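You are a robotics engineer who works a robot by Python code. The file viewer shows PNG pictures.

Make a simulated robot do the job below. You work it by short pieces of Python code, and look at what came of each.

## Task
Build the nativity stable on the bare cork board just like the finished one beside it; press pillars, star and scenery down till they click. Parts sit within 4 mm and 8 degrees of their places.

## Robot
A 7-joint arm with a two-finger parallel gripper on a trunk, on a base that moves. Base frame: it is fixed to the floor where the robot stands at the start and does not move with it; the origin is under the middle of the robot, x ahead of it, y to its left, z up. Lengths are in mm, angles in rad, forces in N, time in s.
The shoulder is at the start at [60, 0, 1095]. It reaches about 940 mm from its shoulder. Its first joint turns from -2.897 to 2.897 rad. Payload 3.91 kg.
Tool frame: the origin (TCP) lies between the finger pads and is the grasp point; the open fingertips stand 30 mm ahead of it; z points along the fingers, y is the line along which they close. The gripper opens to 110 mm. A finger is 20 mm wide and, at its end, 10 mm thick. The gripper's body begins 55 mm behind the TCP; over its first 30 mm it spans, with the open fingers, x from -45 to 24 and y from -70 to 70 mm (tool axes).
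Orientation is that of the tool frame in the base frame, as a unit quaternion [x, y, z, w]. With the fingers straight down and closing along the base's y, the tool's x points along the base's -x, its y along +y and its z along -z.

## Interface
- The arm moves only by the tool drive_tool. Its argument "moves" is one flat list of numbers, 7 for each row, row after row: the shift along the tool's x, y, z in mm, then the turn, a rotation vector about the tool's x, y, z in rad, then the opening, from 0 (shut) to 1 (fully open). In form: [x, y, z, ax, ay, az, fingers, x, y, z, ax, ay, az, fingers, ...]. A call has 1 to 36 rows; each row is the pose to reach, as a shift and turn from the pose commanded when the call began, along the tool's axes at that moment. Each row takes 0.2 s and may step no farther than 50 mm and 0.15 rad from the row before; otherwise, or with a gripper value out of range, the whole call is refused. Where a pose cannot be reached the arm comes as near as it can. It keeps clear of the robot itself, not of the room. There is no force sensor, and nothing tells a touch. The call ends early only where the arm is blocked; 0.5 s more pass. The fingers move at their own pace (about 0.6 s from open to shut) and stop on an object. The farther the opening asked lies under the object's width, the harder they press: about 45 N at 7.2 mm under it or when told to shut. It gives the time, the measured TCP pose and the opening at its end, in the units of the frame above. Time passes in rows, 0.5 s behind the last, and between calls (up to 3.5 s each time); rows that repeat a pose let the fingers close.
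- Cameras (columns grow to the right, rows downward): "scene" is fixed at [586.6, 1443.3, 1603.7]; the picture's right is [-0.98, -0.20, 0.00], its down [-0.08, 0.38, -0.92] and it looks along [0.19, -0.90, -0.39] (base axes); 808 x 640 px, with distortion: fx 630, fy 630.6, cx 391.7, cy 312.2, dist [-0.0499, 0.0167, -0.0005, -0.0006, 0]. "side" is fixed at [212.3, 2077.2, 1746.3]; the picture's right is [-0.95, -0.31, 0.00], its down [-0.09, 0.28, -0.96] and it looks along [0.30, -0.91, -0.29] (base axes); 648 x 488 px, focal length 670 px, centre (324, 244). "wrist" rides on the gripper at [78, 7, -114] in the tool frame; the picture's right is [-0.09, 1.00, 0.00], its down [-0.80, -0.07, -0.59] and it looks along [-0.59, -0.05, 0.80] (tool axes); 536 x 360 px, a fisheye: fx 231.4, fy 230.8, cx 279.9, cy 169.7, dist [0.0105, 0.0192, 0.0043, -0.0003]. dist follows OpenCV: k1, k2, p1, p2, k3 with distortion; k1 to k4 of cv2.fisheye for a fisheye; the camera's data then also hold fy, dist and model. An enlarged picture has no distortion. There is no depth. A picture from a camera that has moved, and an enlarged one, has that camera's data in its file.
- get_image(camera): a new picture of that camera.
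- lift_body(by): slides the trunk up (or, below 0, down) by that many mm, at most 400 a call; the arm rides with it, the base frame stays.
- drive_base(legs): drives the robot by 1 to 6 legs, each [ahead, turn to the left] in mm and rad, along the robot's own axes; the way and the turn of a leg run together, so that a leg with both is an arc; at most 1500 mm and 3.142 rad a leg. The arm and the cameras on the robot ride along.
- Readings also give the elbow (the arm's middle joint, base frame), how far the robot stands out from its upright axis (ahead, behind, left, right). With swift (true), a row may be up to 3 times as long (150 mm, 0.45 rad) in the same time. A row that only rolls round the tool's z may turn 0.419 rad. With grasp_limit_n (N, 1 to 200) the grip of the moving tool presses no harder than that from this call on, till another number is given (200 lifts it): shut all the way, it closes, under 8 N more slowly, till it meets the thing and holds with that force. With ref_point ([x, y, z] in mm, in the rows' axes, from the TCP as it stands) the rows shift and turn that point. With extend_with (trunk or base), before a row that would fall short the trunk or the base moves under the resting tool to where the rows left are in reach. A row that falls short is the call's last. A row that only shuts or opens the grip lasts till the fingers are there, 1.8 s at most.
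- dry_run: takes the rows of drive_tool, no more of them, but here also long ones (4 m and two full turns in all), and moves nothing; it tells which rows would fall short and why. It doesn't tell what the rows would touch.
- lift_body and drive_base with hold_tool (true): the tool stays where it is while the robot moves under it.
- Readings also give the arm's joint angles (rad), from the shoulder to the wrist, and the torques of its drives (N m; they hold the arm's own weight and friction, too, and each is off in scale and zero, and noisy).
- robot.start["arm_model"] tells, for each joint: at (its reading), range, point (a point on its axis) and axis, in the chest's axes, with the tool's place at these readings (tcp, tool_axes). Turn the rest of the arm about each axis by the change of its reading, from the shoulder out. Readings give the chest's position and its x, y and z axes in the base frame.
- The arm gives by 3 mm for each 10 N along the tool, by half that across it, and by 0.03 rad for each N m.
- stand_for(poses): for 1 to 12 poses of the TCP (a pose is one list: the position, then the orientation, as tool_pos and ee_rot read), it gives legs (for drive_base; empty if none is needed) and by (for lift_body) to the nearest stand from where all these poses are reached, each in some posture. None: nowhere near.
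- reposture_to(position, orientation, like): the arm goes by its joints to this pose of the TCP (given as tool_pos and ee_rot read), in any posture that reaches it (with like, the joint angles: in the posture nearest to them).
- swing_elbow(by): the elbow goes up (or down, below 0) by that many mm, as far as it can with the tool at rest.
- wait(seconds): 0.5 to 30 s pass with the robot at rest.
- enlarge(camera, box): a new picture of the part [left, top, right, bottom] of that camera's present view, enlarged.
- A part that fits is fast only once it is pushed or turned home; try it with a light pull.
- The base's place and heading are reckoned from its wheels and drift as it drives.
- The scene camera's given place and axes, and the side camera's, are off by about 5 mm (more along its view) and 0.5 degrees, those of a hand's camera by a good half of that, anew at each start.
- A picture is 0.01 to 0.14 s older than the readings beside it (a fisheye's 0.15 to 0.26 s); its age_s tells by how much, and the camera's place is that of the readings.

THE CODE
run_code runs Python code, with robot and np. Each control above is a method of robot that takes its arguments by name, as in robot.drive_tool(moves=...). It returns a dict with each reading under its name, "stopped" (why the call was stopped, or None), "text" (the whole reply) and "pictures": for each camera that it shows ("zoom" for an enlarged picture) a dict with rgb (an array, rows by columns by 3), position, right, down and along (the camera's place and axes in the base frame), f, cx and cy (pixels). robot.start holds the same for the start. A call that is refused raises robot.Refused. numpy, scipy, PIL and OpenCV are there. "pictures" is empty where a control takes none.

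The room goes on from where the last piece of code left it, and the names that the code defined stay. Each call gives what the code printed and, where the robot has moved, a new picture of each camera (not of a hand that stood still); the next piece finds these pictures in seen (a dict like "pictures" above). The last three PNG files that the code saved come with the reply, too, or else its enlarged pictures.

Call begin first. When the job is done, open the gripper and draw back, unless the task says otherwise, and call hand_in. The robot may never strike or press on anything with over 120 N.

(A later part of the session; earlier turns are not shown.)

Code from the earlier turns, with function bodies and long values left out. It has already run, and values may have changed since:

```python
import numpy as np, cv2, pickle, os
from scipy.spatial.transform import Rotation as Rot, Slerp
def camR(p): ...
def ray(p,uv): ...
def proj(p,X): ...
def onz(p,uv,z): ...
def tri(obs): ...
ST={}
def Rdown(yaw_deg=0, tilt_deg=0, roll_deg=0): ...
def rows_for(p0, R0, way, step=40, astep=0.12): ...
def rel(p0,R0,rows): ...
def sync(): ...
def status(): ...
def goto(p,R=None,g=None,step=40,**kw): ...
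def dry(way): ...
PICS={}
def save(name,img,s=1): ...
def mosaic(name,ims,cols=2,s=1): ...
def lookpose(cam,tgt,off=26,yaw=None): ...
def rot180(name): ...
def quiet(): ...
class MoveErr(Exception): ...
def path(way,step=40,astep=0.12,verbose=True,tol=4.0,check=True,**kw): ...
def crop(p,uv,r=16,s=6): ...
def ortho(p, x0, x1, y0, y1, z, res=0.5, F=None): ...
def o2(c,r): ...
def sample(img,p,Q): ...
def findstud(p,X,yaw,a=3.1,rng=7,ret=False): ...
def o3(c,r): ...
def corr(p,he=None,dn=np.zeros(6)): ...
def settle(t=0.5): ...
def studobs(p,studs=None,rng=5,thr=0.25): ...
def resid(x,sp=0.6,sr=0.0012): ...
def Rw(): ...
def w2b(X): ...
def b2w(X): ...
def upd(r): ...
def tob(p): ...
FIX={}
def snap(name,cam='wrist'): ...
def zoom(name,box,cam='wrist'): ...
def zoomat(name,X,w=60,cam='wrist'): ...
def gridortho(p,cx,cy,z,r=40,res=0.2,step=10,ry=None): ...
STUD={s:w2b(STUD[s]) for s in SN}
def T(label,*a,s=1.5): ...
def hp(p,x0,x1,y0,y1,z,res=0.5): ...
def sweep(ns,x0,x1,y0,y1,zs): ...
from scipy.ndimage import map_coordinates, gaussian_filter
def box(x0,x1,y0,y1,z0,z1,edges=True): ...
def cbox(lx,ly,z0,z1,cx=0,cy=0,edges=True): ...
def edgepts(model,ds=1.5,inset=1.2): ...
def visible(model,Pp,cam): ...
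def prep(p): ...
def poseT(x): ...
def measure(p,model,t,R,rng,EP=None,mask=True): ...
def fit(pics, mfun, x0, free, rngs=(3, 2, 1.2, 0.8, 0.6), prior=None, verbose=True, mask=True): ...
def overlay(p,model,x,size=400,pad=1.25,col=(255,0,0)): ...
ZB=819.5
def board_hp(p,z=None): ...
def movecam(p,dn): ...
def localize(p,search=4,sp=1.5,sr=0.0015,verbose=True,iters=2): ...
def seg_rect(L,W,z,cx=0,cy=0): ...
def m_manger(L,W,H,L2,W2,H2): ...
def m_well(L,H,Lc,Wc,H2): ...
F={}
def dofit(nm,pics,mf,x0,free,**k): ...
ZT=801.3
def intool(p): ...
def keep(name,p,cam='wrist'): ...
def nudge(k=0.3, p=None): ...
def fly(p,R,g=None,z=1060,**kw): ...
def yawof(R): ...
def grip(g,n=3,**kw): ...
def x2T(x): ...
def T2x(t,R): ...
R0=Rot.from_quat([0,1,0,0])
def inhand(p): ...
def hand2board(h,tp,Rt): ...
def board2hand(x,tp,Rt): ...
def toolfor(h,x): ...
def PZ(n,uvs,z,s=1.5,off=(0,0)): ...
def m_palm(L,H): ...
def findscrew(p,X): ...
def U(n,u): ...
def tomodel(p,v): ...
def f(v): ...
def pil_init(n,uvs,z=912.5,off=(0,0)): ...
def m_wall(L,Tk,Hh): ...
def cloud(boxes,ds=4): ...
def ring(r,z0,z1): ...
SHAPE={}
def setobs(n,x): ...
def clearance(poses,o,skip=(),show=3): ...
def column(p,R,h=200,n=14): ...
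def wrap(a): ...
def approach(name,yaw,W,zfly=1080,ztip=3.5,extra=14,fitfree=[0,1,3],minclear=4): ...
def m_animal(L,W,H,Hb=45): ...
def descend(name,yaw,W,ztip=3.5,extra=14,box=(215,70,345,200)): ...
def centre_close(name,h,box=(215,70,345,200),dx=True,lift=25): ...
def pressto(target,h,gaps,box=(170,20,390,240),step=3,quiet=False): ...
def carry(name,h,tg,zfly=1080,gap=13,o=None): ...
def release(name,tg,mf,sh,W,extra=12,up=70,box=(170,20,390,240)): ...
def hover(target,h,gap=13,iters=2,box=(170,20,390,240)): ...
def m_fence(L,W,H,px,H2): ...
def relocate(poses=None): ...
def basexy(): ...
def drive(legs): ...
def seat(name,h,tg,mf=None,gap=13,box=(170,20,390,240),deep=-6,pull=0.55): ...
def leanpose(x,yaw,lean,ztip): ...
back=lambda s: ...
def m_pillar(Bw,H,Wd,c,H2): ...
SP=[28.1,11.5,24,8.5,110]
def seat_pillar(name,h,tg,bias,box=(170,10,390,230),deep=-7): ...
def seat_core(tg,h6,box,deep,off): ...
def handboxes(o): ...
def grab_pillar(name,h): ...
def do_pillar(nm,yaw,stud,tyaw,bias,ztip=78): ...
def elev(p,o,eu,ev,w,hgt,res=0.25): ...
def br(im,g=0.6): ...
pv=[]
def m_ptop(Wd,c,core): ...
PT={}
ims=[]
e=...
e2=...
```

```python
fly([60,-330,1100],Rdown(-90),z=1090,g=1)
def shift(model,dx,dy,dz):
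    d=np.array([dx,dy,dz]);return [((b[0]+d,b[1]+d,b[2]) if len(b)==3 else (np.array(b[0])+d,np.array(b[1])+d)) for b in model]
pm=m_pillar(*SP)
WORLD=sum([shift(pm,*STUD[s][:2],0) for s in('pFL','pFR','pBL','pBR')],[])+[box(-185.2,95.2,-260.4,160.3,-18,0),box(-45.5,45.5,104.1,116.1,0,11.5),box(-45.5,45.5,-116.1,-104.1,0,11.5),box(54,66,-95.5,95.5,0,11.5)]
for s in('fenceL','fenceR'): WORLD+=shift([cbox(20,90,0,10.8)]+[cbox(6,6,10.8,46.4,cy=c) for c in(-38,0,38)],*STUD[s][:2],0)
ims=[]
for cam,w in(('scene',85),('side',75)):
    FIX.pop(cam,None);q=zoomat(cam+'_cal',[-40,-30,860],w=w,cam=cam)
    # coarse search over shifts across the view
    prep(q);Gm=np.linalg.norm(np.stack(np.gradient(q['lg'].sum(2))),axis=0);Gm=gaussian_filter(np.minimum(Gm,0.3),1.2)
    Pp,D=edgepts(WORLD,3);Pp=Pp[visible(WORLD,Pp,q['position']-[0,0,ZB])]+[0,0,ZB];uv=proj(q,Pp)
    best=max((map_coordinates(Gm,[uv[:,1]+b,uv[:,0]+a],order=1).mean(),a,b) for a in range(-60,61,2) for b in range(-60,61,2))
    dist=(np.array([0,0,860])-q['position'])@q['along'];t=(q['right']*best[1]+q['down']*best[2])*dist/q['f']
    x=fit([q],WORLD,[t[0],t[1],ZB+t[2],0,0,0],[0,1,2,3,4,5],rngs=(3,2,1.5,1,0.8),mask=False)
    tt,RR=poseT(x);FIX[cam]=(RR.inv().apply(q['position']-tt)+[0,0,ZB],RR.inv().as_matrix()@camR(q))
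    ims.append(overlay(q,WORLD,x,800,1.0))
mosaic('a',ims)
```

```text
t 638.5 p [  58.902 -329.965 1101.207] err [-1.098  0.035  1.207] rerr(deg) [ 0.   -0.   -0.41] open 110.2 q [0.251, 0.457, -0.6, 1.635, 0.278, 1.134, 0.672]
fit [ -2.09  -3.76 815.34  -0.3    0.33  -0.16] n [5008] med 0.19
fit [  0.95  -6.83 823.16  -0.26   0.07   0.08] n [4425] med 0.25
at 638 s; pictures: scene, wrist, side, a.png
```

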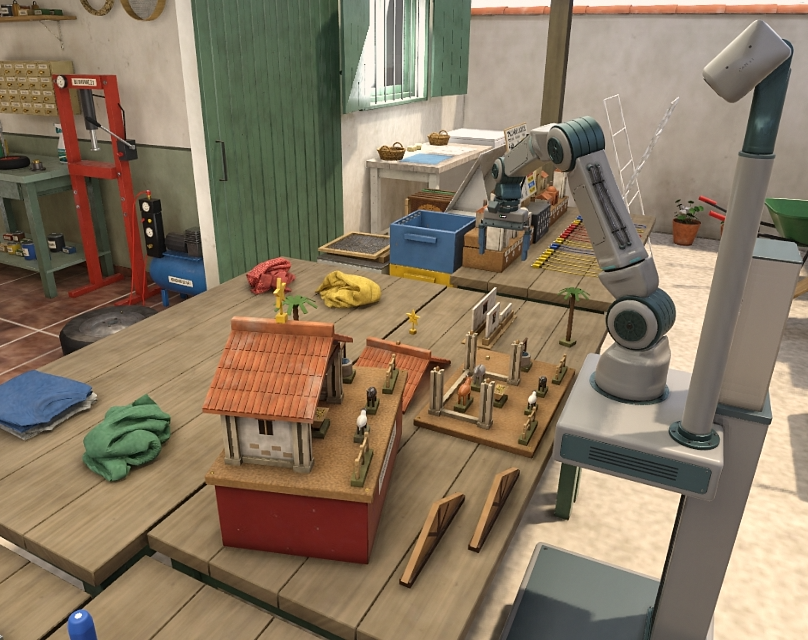

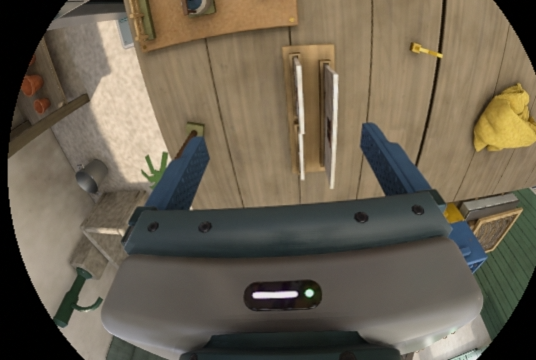

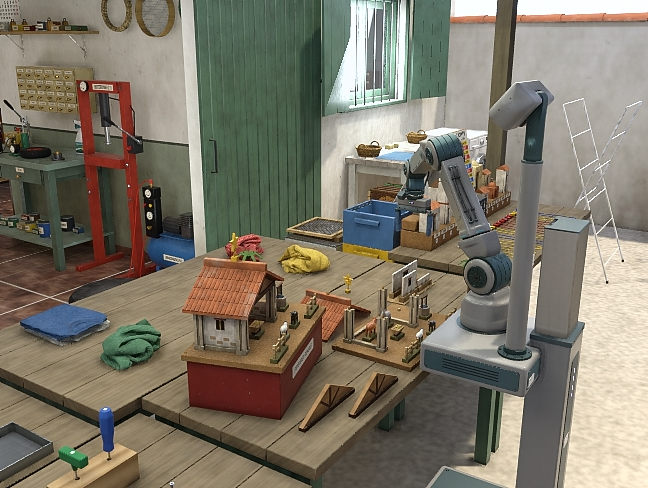

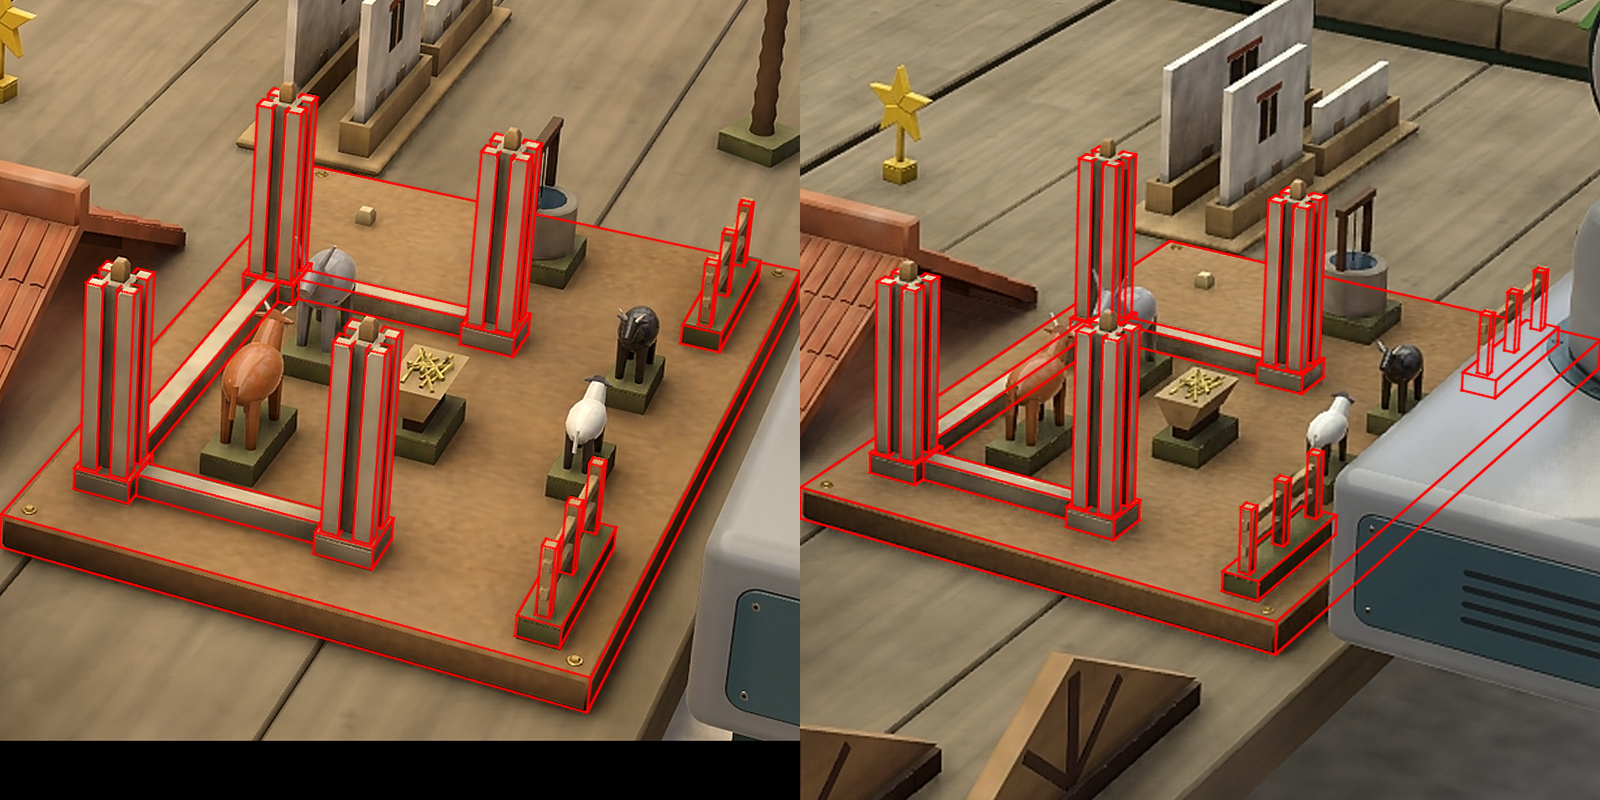

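```python
fly([85,-290,1040],Rdown(-90),z=1040,g=24/110);settle();zoom('w0',[170,0,390,220]);localize('w0')
zoomat('w0s',[110,-410,860],w=55,cam='scene')
def m_wtop(L,Tk): return [cbox(L,Tk,-72,0,edges='nobot')]
ims=[]
for nm,pics in(('wallL',['w0','w0s','r1','r2','r3','r5']),('wallB',['w0','w0s','r2','r3','r5'])):
    x=F[nm][1];dofit(nm+'t',pics,m_wtop,[x[0],x[1],902.4,90,0,0,x[6],6],[0,1,2,3,6,7],rngs=(2,1.2,0.8,0.6))
dofit('wallRt',['w0s','r1','r2','r5'],lambda L,Tk:[cbox(L,Tk,-25,0,edges='nobot')],[85,-495.5,853,90,0,0,104.3,6],[0,1,2,3,6,7],rngs=(2,1.2,0.8,0.6))
mosaic('a',ims,cols=6)
x=F['wallLt'][1];gp=np.array([x[0],x[1]+31,x[2]+30-25])
clearance(column(gp,Rdown(-90)),24,skip=['wallL'])
goto(gp+[0,0,45],Rdown(-90));settle();q=zoom('w1',[210,50,350,190]);nudge(0.5,q)
x1=fit([q],m_wtop,x,[0,1,3]);save('b',overlay(q,m_wtop,x1,536,1.0))
```

```text
t 639.4 p [  83.319 -289.599 1040.507] err [-1.681  0.401  0.507] rerr(deg) [-0.02  0.16  0.26] open 23.9 q [0.185, 0.515, -0.557, 1.735, 0.312, 0.984, 0.726]
loc n 107 d [ 0.25 -0.32  0.47] [ 0.07 -0.03 -0.07] med px 0.09
wallLt fit [  85.21 -365.79  902.95   90.03    0.      0.    104.9     6.34] n [288, 287, 243, 240, 131, 289] med 0.16
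wallBt fit [ 135.25 -430.78  902.58   89.97    0.      0.    204.59    6.33] n [149, 225, 362, 216, 375] med 0.15
wallRt fit [  84.73 -495.33  853.69   89.98    0.      0.    103.87    6.4 ] n [182, 99, 156, 192] med 0.19
clear [('wallB', (20.0, 'fing+1')), ('rack', (54.7, 'tip-1')), ('wallR', (102.0, 'tip-1'))]
t 641.1 p [  85.378 -334.413  954.707] err [0.166 0.377 1.76 ] rerr(deg) [-0.05 -0.25  0.26] open 23.9 q [0.326, 0.696, -0.483, 1.698, 0.412, 0.845, 0.593]
fit [  84.79 -365.15  902.95   89.97    0.      0.    104.9     6.34] n [253] med 0.09
at 642 s; pictures: scene, wrist, side, a.png, b.png
```

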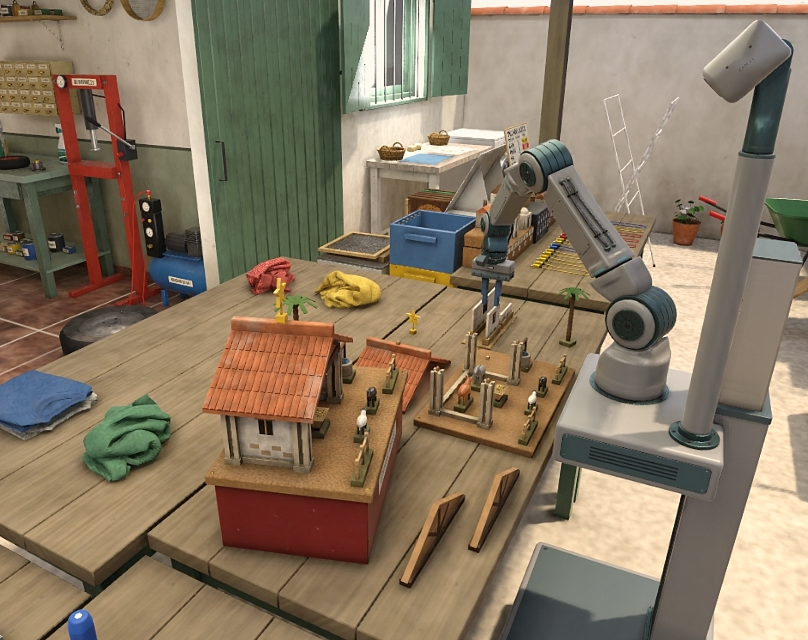

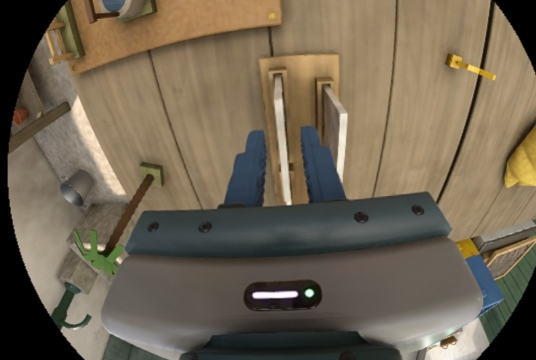

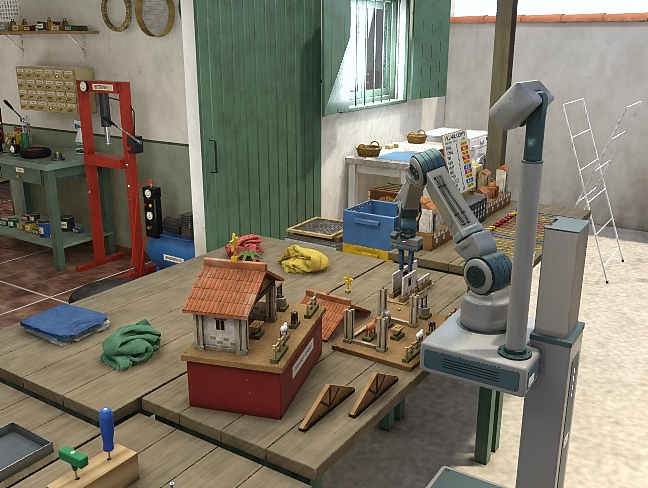

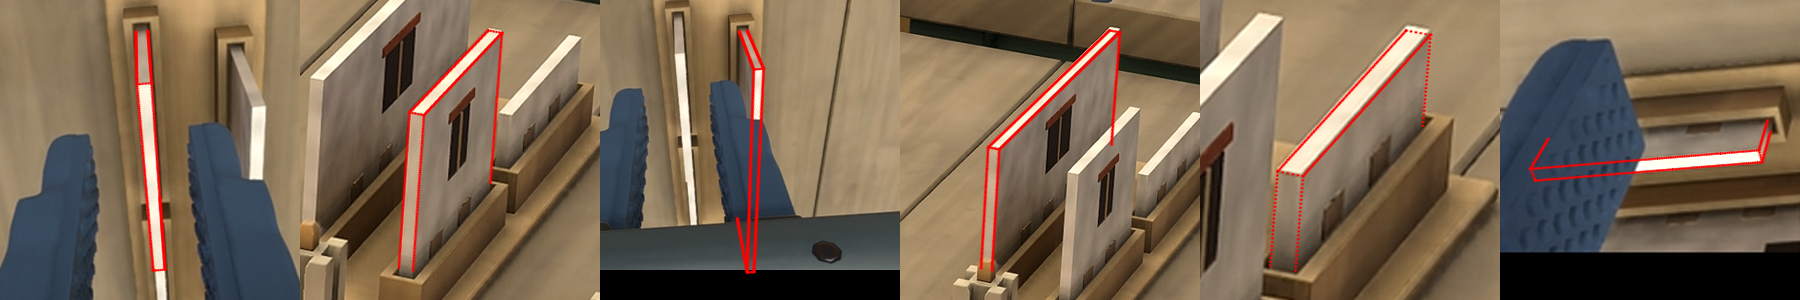

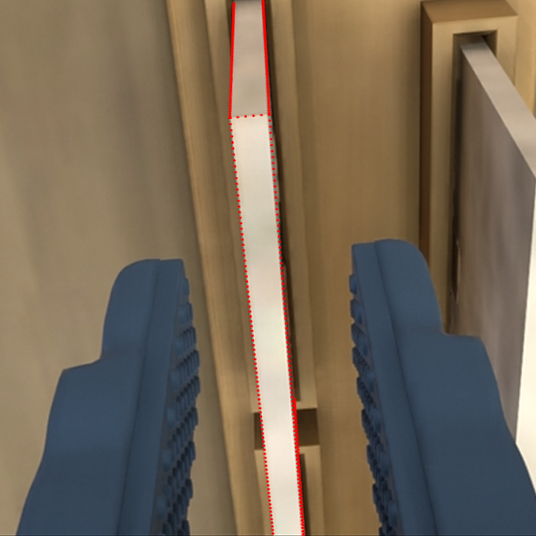

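```python
def wall_pick(nm,x,off,depth,yaw=-90):
    gp=np.array([x[0],x[1]+off,x[2]+30-depth]);R=Rdown(yaw)
    goto(gp,R,step=15);settle();q=zoom('w2',[210,50,350,190]);nudge(0.5,q)
    mod=[cbox(x[6],x[7],-(x[2]-828),0,edges='nobot')]
    h=board2hand(x[:6],ST['cp'],ST['cR']);h[4:]=0;h=fit([inhand(q)],mod,h,[0,1,3,4],prior={4:0.3})
    # centre the wall at the TCP's station
    a=np.radians(h[3]);yoff=h[1]-h[0]*np.tan(a);dy=wrap(2*h[3])/2
    assert abs(yoff)<3
    goto(ST['cp']+(ST['cR']*R0.inv()).apply([0,yoff,0]),Rot.from_euler('z',dy,degrees=True)*ST['cR'],verbose=False)
    grip(0,4);goto(ST['cp']+[0,0,32],step=6);h[1]=0;h[3]-=dy;h[4]=0
    return h
h=wall_pick('wallL',F['wallLt'][1],31,25)
goto(ST['cp']+[0,0,90],step=25);settle();q=zoom('wh',[210,50,350,190]);qs=zoomat('whs',ST['p']+[0,-30,-50],w=45,cam='scene')
def m_wall(L,Tk,Hh): return [cbox(L,Tk,-Hh,0)]
hw=fit([inhand(q)],m_wall,[*h,104.8,6.2,97.5],[0,1,3,4,8],prior={4:0.5})
xs=fit([qs],m_wall,[*hand2board(hw[:6],q['tp'],Rot.from_quat(q['tq'])),104.8,6.2,97.5],[0,1,2,8],rngs=(4,3,2,1,0.7),prior={1:0.5})
mosaic('a',[overlay(inhand(q),m_wall,hw,600,1.1),overlay(qs,m_wall,xs,600,1.3)])
```

```text
t 642.7 p [  85.034 -335.438  907.107] err [-0.179 -0.649 -0.84 ] rerr(deg) [-0.05 -0.25  0.17] open 23.9 q [0.356, 0.77, -0.443, 1.714, 0.454, 0.756, 0.562]
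fit [ 29.84  -1.52  -5.19 179.44   0.47   0.  ] n [173] med 0.08
t 644.8 p [  83.789 -335.049  907.907] err [-0.611 -0.095 -0.195] rerr(deg) [-0.04 -0.34 -0.08] open 4.6 q [0.354, 0.77, -0.447, 1.717, 0.456, 0.756, 0.571]
t 646.4 p [  83.273 -334.671  940.507] err [-1.128  0.283  0.405] rerr(deg) [-0.04 -0.34 -0.24] open 4.6 q [0.337, 0.716, -0.473, 1.71, 0.426, 0.815, 0.593]
t 647.7 p [  84.971 -335.973 1030.407] err [ 0.571 -1.019  0.305] rerr(deg) [-0.04 -0.34 -0.08] open 4.6 q [0.295, 0.586, -0.534, 1.644, 0.344, 1.0, 0.656]
fit [ 25.73  -1.98  -5.19 177.46   0.53   0.   104.8    6.2   77.25] n [111] med 0.11
fit [  81.3  -361.77 1027.19   86.82    0.16    0.06  104.8     6.2    96.84] n [154] med 0.11
at 648 s; pictures: scene, wrist, side, a.png
```

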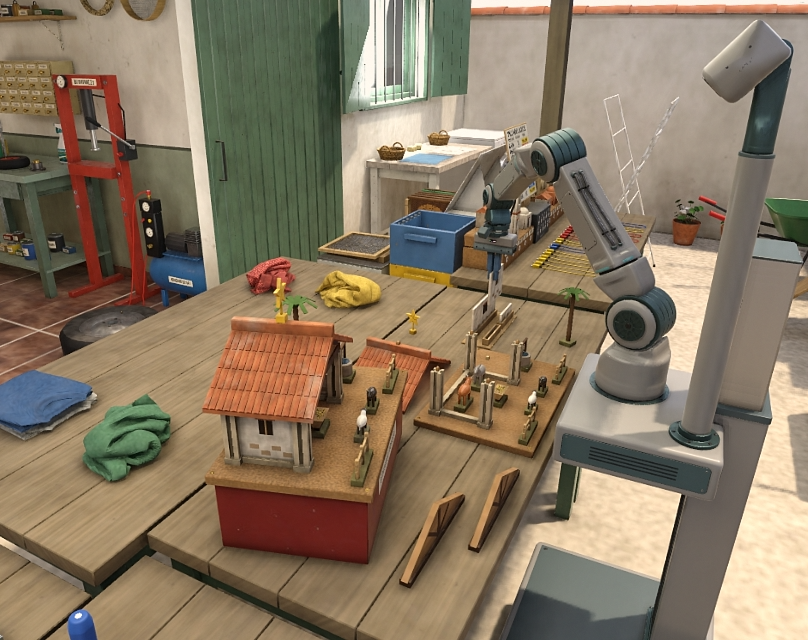

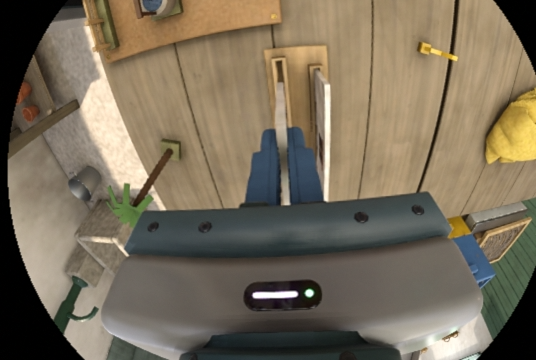

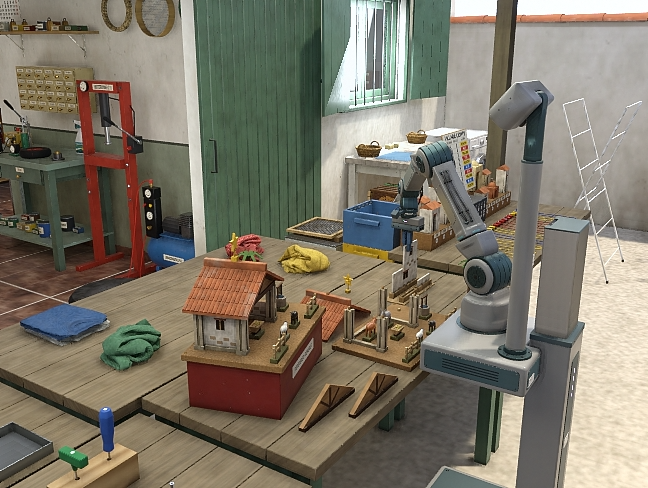

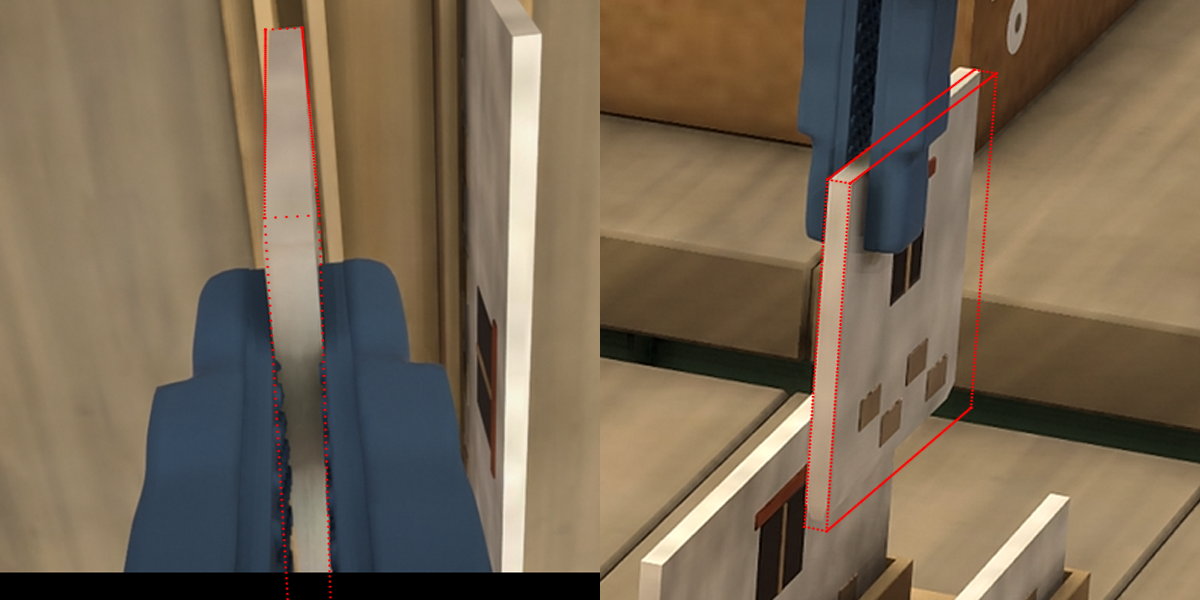

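```python
hw=np.array([30,-0.3,-5.2,180,0,0.])
tg=np.array([0,110.15,831+97.3,180,0,0.])
p_,R_=toolfor(hw,tg);print(p_)
fly(p_+[0,0,115],R_,z=1075)
settle();q=zoom('wa',[170,10,390,230]);q=localize('wa');qz=movecam(zoom('wb',[230,60,330,160]),q['dn'])
qs=zoomat('ws',[0,110,975],w=55,cam='scene');qd=zoomat('wd',[0,110,975],w=42,cam='side')
x0=hand2board(hw,q['tp'],Rot.from_quat(q['tq']));print(x0)
mosaic('a',[overlay(qs,m_wall(104.8,6.2,97.3),x0,640,1.6),overlay(qz,m_wall(104.8,6.2,97.3),x0,640,1.0),overlay(qd,m_wall(104.8,6.2,97.3),x0,640,1.6)],cols=3)
```

```text
[-30.   110.45 933.5 ]
t 652.0 p [ -27.93   112.192 1050.507] err [2.07  1.742 2.007] rerr(deg) [-0.14  0.21 -0.17] open 4.6 q [-0.372, 0.052, -0.024, 2.292, 0.002, 0.805, 0.367]
loc n 232 d [-0.93 -0.15 -0.23] [-0.03  0.09  0.04] med px 0.08
[   1.444  111.047 1044.698  179.82     0.143   -0.32 ]
at 652 s; pictures: scene, wrist, side, a.png
```

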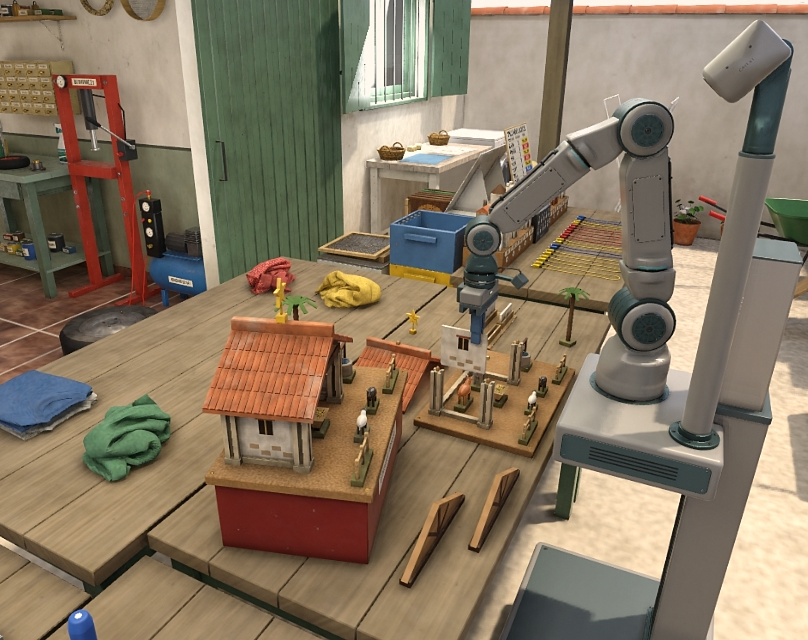

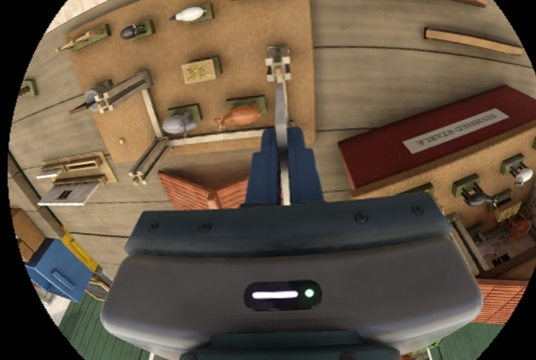

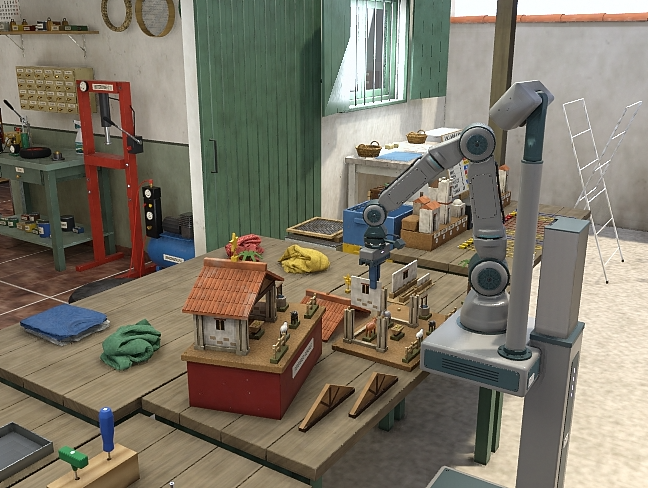

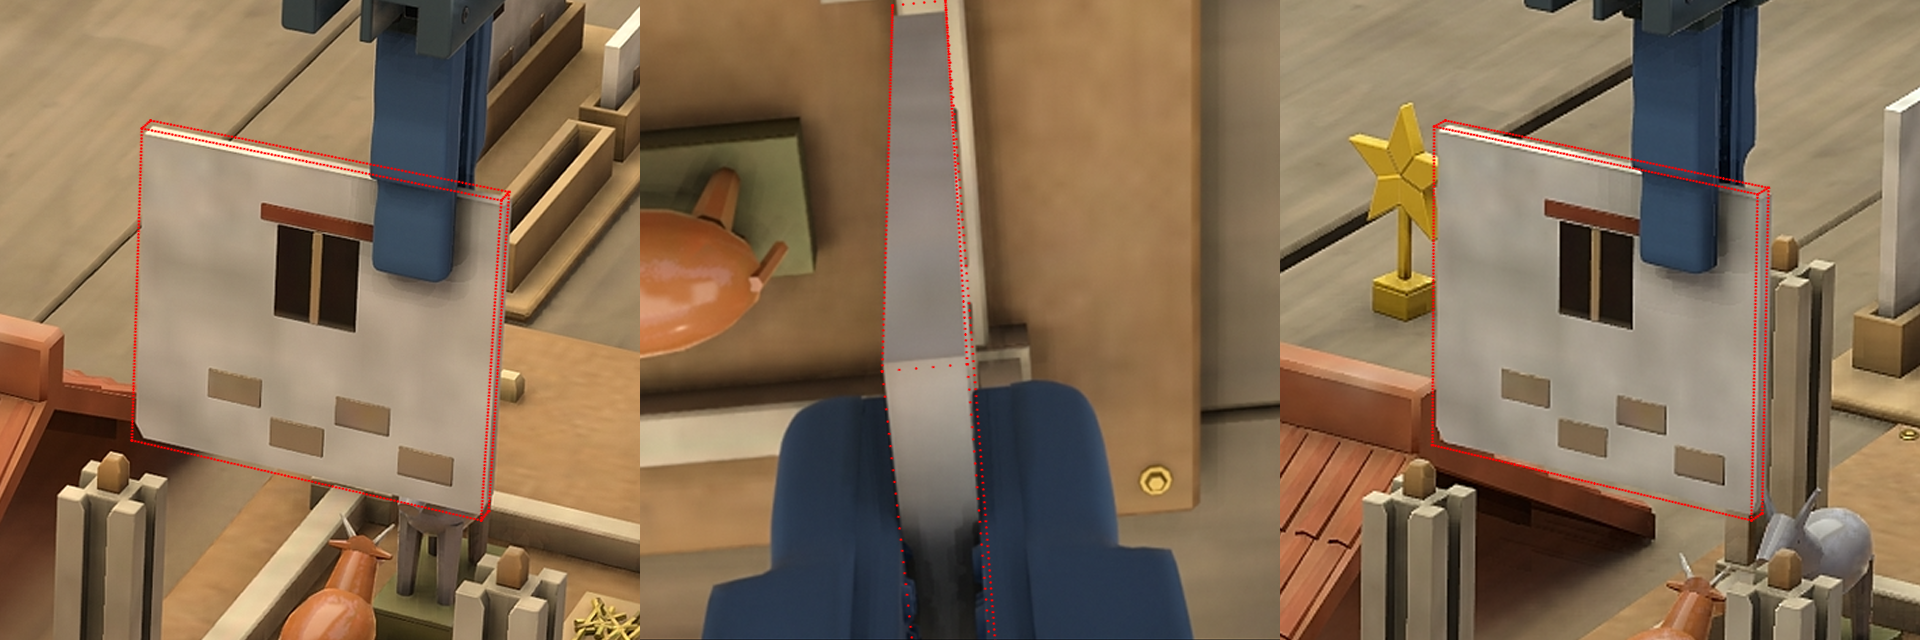

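```python
def m_wall(L,Tk,Hh):
    e=[cbox(L,Tk,-Hh,0,edges=False)]
    for b in(1,-1):
        e+=[((-L/2,b*Tk/2,0),(L/2,b*Tk/2,0)),((-L/2+5,b*Tk/2,-Hh),(L/2-5,b*Tk/2,-Hh))]
        e+=[((a*L/2,b*Tk/2,0),(a*L/2,b*Tk/2,-Hh+7)) for a in(1,-1)]
    e+=[((a*L/2,-Tk/2,0),(a*L/2,Tk/2,0)) for a in(1,-1)]
    return e
def wall_views(c,tag='w'):
    settle();q=zoom(tag+'a',[170,10,390,230]);q=localize(tag+'a',verbose=False);assert q['loc']
    qz=movecam(zoom(tag+'b',[215,50,345,180]),q['dn'])
    return q,qz,zoomat(tag+'s',c,w=55,cam='scene'),zoomat(tag+'d',c,w=42,cam='side')
q,qz,qs,qd=wall_views([0,110,975])
x0=np.array([*hand2board(hw,q['tp'],Rot.from_quat(q['tq'])),104.6,6.1,96.5]);x0[2]-=1
xw=fit([qz,qs,qd],m_wall,x0,[0,1,2,3,4,5,6,7,8],rngs=(1.5,1,0.8,0.6))
xw2=fit([qs],m_wall,xw,[0,2,5,6,8],rngs=(1,0.8,0.6));xw3=fit([qz],m_wall,xw,[1,3,4],rngs=(1,0.8,0.6))
hw=board2hand(xw[:6],q['tp'],Rot.from_quat(q['tq']));print('in hand',hw)
mosaic('a',[overlay(qs,m_wall,xw,600,1.2),overlay(qz,m_wall,xw,600,1.0)])
```

```text
fit [   0.38  111.28 1043.49  179.88    0.36   -0.25  104.9     6.16   94.49] n [153, 322, 316] med 0.11
fit [   0.53  111.28 1043.36  179.88    0.36   -0.3   104.93    6.16   94.41] n [323] med 0.04
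fit [   0.38  110.95 1043.49  179.55    0.3    -0.25  104.9     6.16   94.49] n [150] med 0.08
in hand [  28.967   -0.002   -6.513 -179.922    0.212    0.045]
at 653 s; pictures: scene, wrist, side, a.png
```

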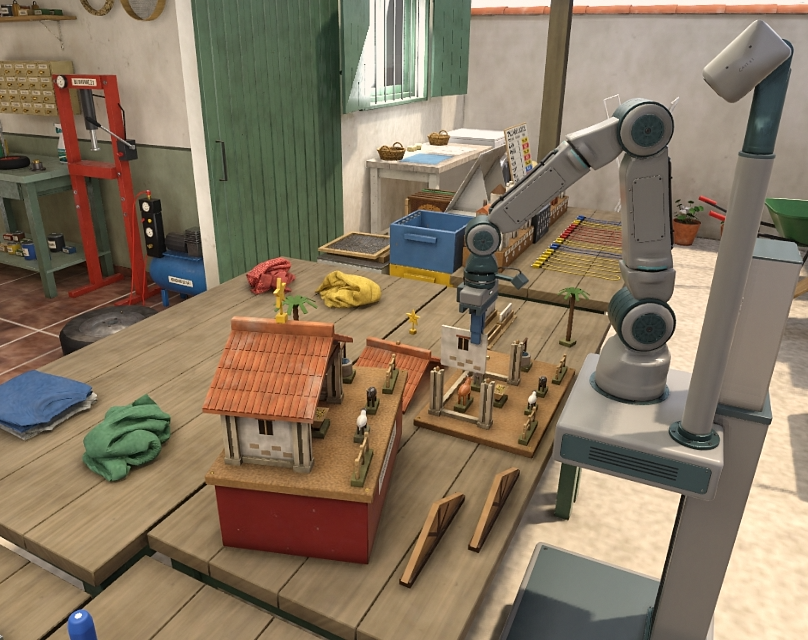

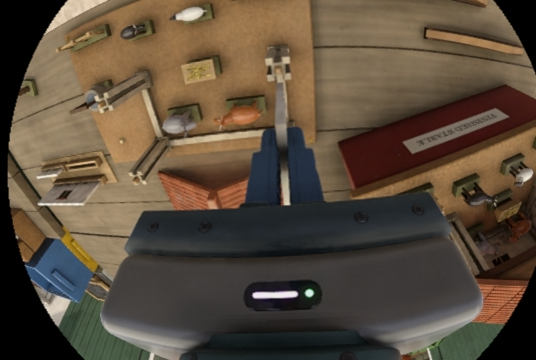

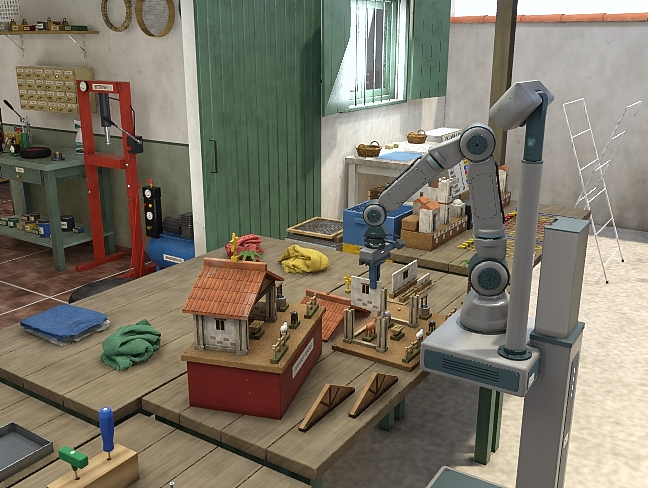

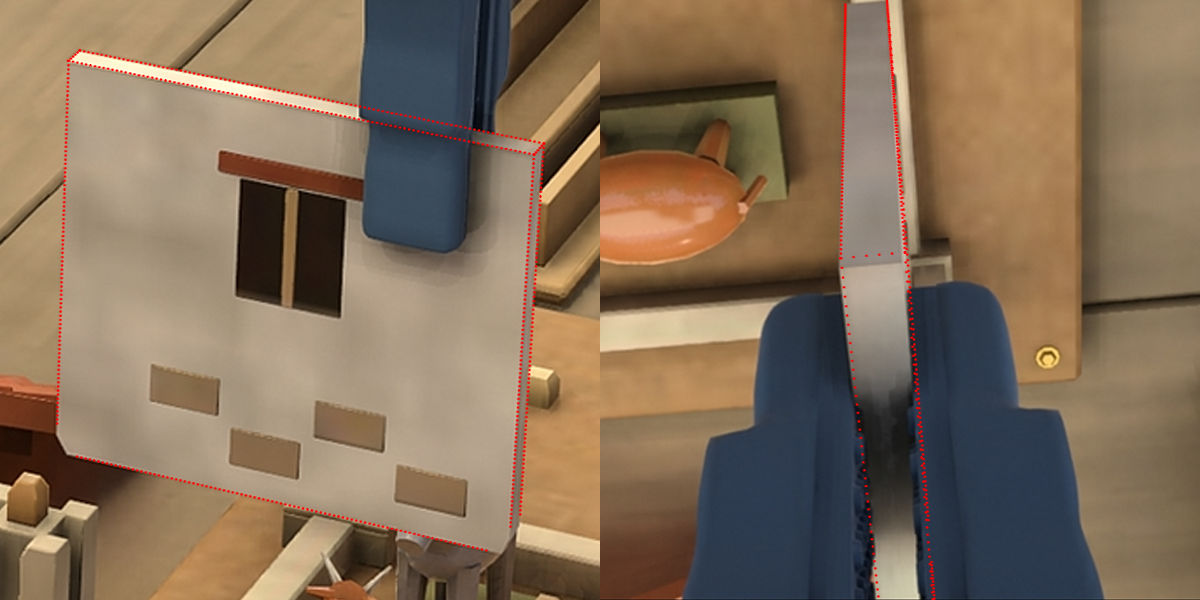

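```python
def wstate(hw,dims,tg,along='x',cams=True,show=None):
    c=np.array([tg[0],tg[1],(ST['cp'][2]-dims[2]/2+900)/2])
    settle();q=zoom('wa',[170,10,390,230]);q=localize('wa',verbose=False);assert q['loc']
    x=hand2board(hw,q['tp'],Rot.from_quat(q['tq']));xs=x.copy()
    if cams:
        qs=zoomat('ws',c,w=55,cam='scene');zc=929.6 if show is None else show
        top=x[2];mod=m_wall(*dims)
        if top-dims[2]<931:   # only the part above the pillars shows its ends
            mod=[b for b in mod if len(b)==3 or b[0][2]==b[1][2]]+[((a*dims[0]/2,b*dims[1]/2,0),(a*dims[0]/2,b*dims[1]/2,min(-3,940-top))) for a in(1,-1) for b in(1,-1) if top>946]
        xs=fit([qs],mod,x,[0,2,5] if along=='x' else [0,3,4],rngs=(1.5,1,0.7),verbose=False,prior={0:3,2:3,3:1,4:1,5:1})
    def bottom(v):
        t,R=poseT(v);return t+R.apply([0,0,-dims[2]])
    e=x-tg;e[3]=wrap(e[3]);es=xs-tg;es[3]=wrap(es[3]);b=bottom(x)-tg[:3];bs=bottom(xs)-tg[:3]
    print('wrist top',e.round(2),'bot',b[:2].round(2),'| scene top',es.round(2),'bot',bs[:2].round(2),'| cmd-act z %.1f'%(ST['cp'][2]-q['tp'][2]),'tq',ST['r']['joint torques'][1])
    return q,x,xs
def wmove(hw,tg,dz,step=5):
    t=np.array(tg,float);t[2]+=dz;p_,R_=toolfor(hw,t);goto(p_,R_,step=step,verbose=False,tol=None)
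dims=(104.9,6.1,94.5);hw=np.array([29.2,-0.2,-6.4,180,0.15,0.05]);tg=np.array([0,110.13,831+94.5,180,0,0.])
nudge(1,q);wmove(hw,tg,106);q,x,xs=wstate(hw,dims,tg);nudge(0.7,q)
wmove(hw,tg,102);q,x,xs=wstate(hw,dims,tg)
save('a',overlay('ws',m_wall(*dims),xs,700,1.5))
```

```text
wrist top [ -0.18  -0.55 104.92  -0.2    0.08   0.13] bot [ 0.04 -0.69] | scene top [ -0.33  -0.55 104.7   -0.2    0.08   0.08] bot [-0.2  -0.69] | cmd-act z 1.1 tq -9.15
wrist top [ -0.14  -0.37 101.7    0.3   -0.38  -0.08] bot [-0.27  0.26] | scene top [ -0.28  -0.37 101.42   0.3   -0.38  -0.13] bot [-0.51  0.26] | cmd-act z 0.3 tq -9.14
at 655 s; pictures: scene, wrist, side, a.png
```

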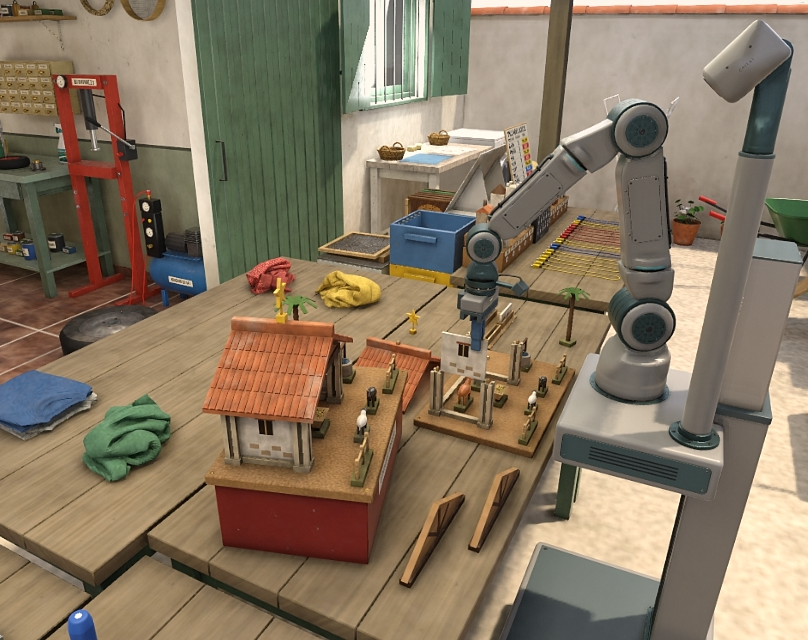

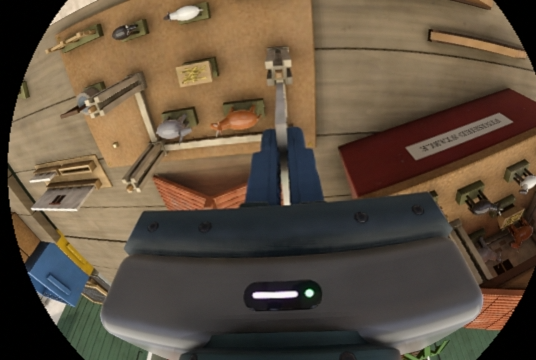

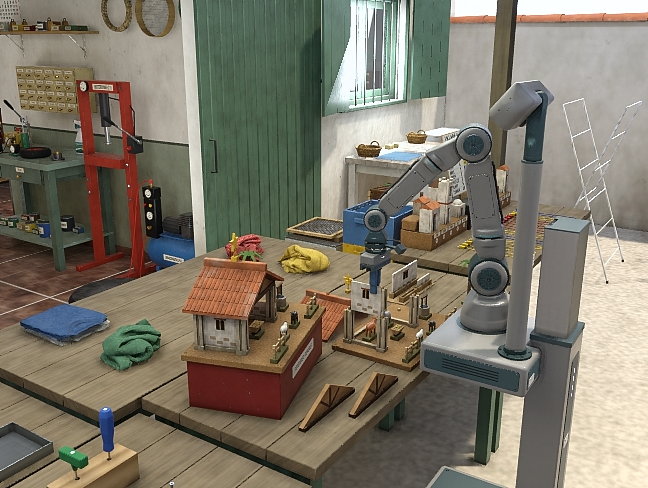

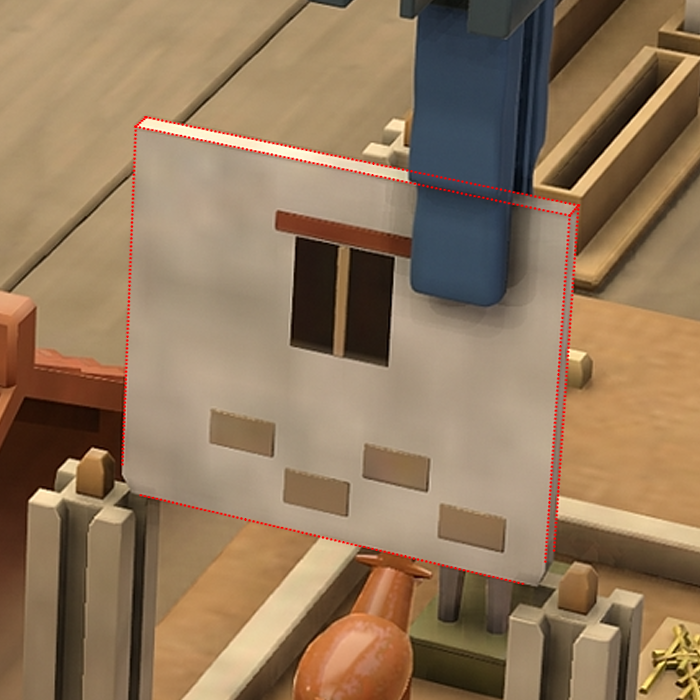

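```python
def wslide(hw,dims,tg,levels,along='x',k=0.5):
    for dz in levels:
        wmove(hw,tg,dz,step=4);q,x,xs=wstate(hw,dims,tg,along)
        lag=q['tp'][2]-ST['cp'][2]
        if lag>1.4: print('BINDS or seated at',x[2]-tg[2]);return False,q,x
        cz=ST['cp'][2];nudge(k,q)
        if dz<8: ST['cp'][2]=cz
    return True,q,x
hw[0]-=0.15;hw[2]-=0.25
nudge(0.4,q)
ok,q,x=wslide(hw,dims,tg,[96,90,80,66,52,38,24,12,4])
save('a',overlay('ws',m_wall(*dims),x,600,1.5))
```

```text
wrist top [-0.01 -0.19 96.1   0.29  0.07  0.09] bot [ 0.14 -0.3 ] | scene top [ 0.08 -0.19 95.97  0.29  0.07  0.03] bot [ 0.13 -0.3 ] | cmd-act z -0.1 tq -9.34
wrist top [ 0.09 -0.27 89.64 -0.2   0.06  0.07] bot [ 0.21 -0.36] | scene top [ 0.23 -0.27 89.56 -0.2   0.06  0.  ] bot [ 0.24 -0.36] | cmd-act z 0.4 tq -9.51
wrist top [ 0.15  0.08 79.73 -0.19  0.07  0.11] bot [ 0.32 -0.04] | scene top [ 0.39  0.08 79.71 -0.19  0.07 -0.02] bot [ 0.35 -0.04] | cmd-act z 0.3 tq -9.89
wrist top [ 0.06  0.49 65.61  0.02 -0.07 -0.05] bot [-0.02  0.61] | scene top [ 0.18  0.49 65.71  0.02 -0.07 -0.13] bot [-0.04  0.61] | cmd-act z 0.4 tq -10.44
wrist top [-0.29 -0.43 52.14  0.02 -0.12 -0.04] bot [-0.35 -0.24] | scene top [-0.22 -0.43 52.    0.02 -0.12 -0.16] bot [-0.48 -0.24] | cmd-act z -0.2 tq -9.93
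wrist top [-0.12  0.07 37.89  0.02 -0.13 -0.03] bot [-0.17  0.28] | scene top [ 0.2   0.07 37.88  0.02 -0.13 -0.14] bot [-0.03  0.28] | cmd-act z 0.1 tq -11.04
wrist top [-0.42  0.29 24.23  0.04 -0.12 -0.01] bot [-0.43  0.49] | scene top [-0.1   0.29 24.28  0.04 -0.12 -0.1 ] bot [-0.26  0.49] | cmd-act z -0.2 tq -11.26
wrist top [ 0.2  -0.41 11.83  0.02 -0.1  -0.05] bot [ 0.11 -0.24] | scene top [ 0.45 -0.41 11.9   0.02 -0.1  -0.11] bot [ 0.26 -0.24] | cmd-act z 0.1 tq -11.54
wrist top [ 0.31 -0.11  3.86  0.02 -0.13 -0.04] bot [0.24 0.11] | scene top [ 0.6  -0.11  3.84  0.02 -0.13 -0.13] bot [0.38 0.11] | cmd-act z 0.1 tq -11.84
at 669 s; pictures: scene, wrist, side, a.png
```

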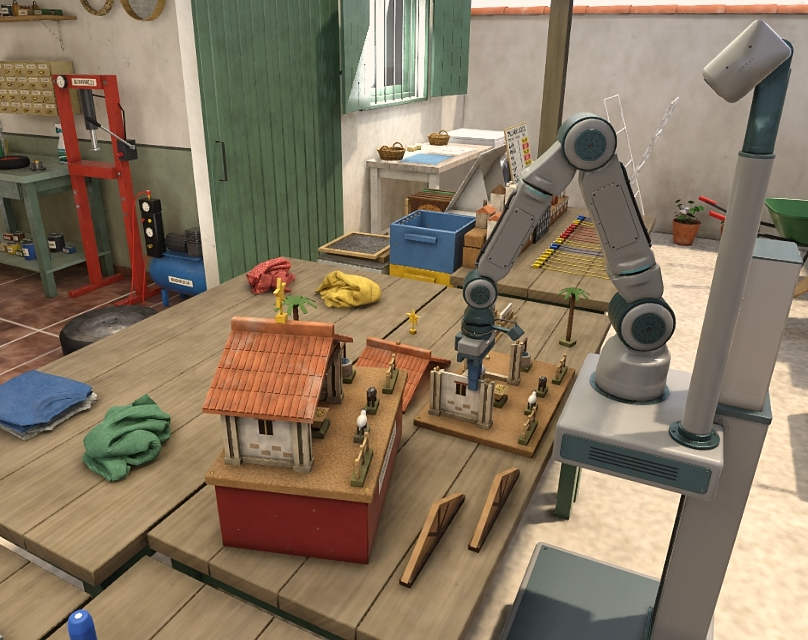

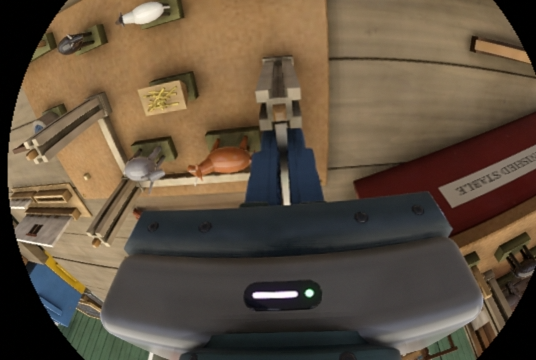

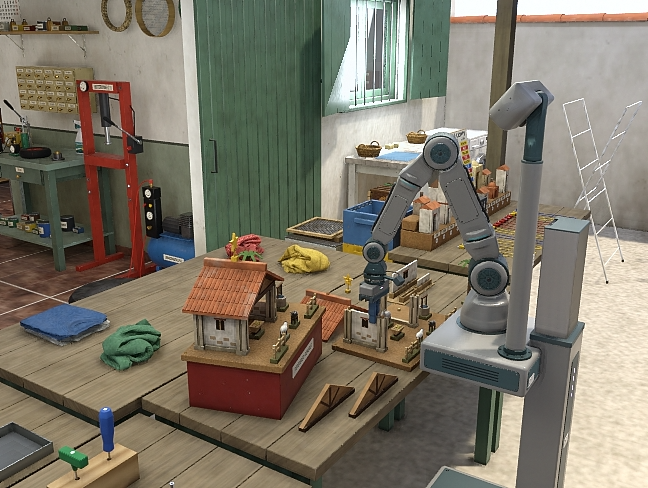

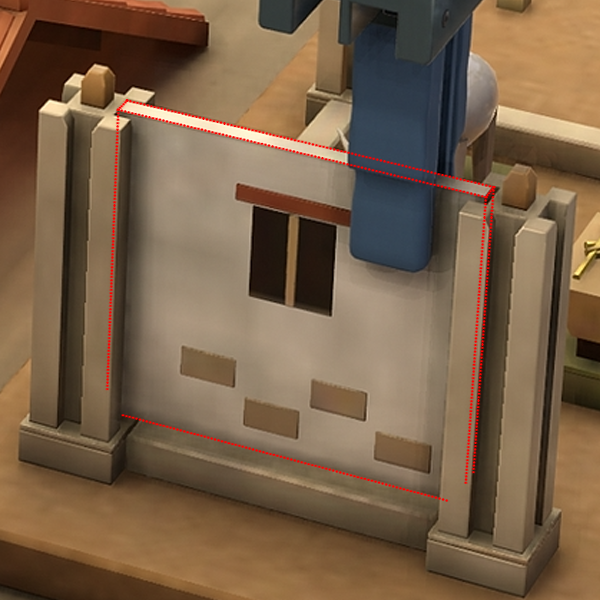

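```python
ok,q,x=wslide(hw,dims,tg,[1.5,0,-1.2])
grip(20/110,3,tol=None,verbose=False);goto(ST['cp']+[0,0,60],step=15,verbose=False)
def check_pillars(which,poses):
    pv=[]
    for i,(p_,yaw) in enumerate(poses):
        fly(p_,Rdown(yaw),z=1060,g=1,verbose=False);settle();zoom('pv%d'%i,[160,0,400,240]);localize('pv%d'%i,verbose=False);pv.append('pv%d'%i)
    for s in which:
        x=fit(pv,m_ptop,PT[s],[0,1,2,3],rngs=(1.0,0.7,0.5),verbose=False);print(s,'moved',(x-PT[s])[:4].round(2))
check_pillars(['pFL','pBL','pFR','pBR'],[([0,60,1060],0),([0,30,1060],-90)])
SHAPE['wallL']=cloud([cbox(105,6,-94.5,0)]);setobs('wallL',tg)
zoomat('ws',[0,110,880],w=45,cam='scene');mosaic('a',['pv1','ws'])
```

```text
wrist top [ 0.3  -0.    1.65  0.03 -0.15 -0.01] bot [0.29 0.25] | scene top [ 0.64 -0.    1.71  0.03 -0.15 -0.16] bot [0.37 0.25] | cmd-act z -0.2 tq -11.67
wrist top [0.48 0.33 0.39 0.   0.36 0.09] bot [ 0.64 -0.26] | scene top [0.51 0.33 0.54 0.   0.36 0.09] bot [ 0.66 -0.26] | cmd-act z -0.3 tq -11.81
wrist top [0.19 0.29 0.08 0.02 0.34 0.12] bot [ 0.39 -0.28] | scene top [0.62 0.29 0.14 0.02 0.34 0.11] bot [ 0.8  -0.28] | cmd-act z -1.2 tq -10.65
pFL moved [ 0.02  0.01  0.23 -0.18]
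pBL moved [ 0.07  0.06 -0.23  0.07]
pFR moved [ 0.7   2.32  2.56 -0.18]
pBR moved [ 0.17  0.09 -0.04  0.18]
at 679 s; pictures: scene, wrist, side, a.png
```

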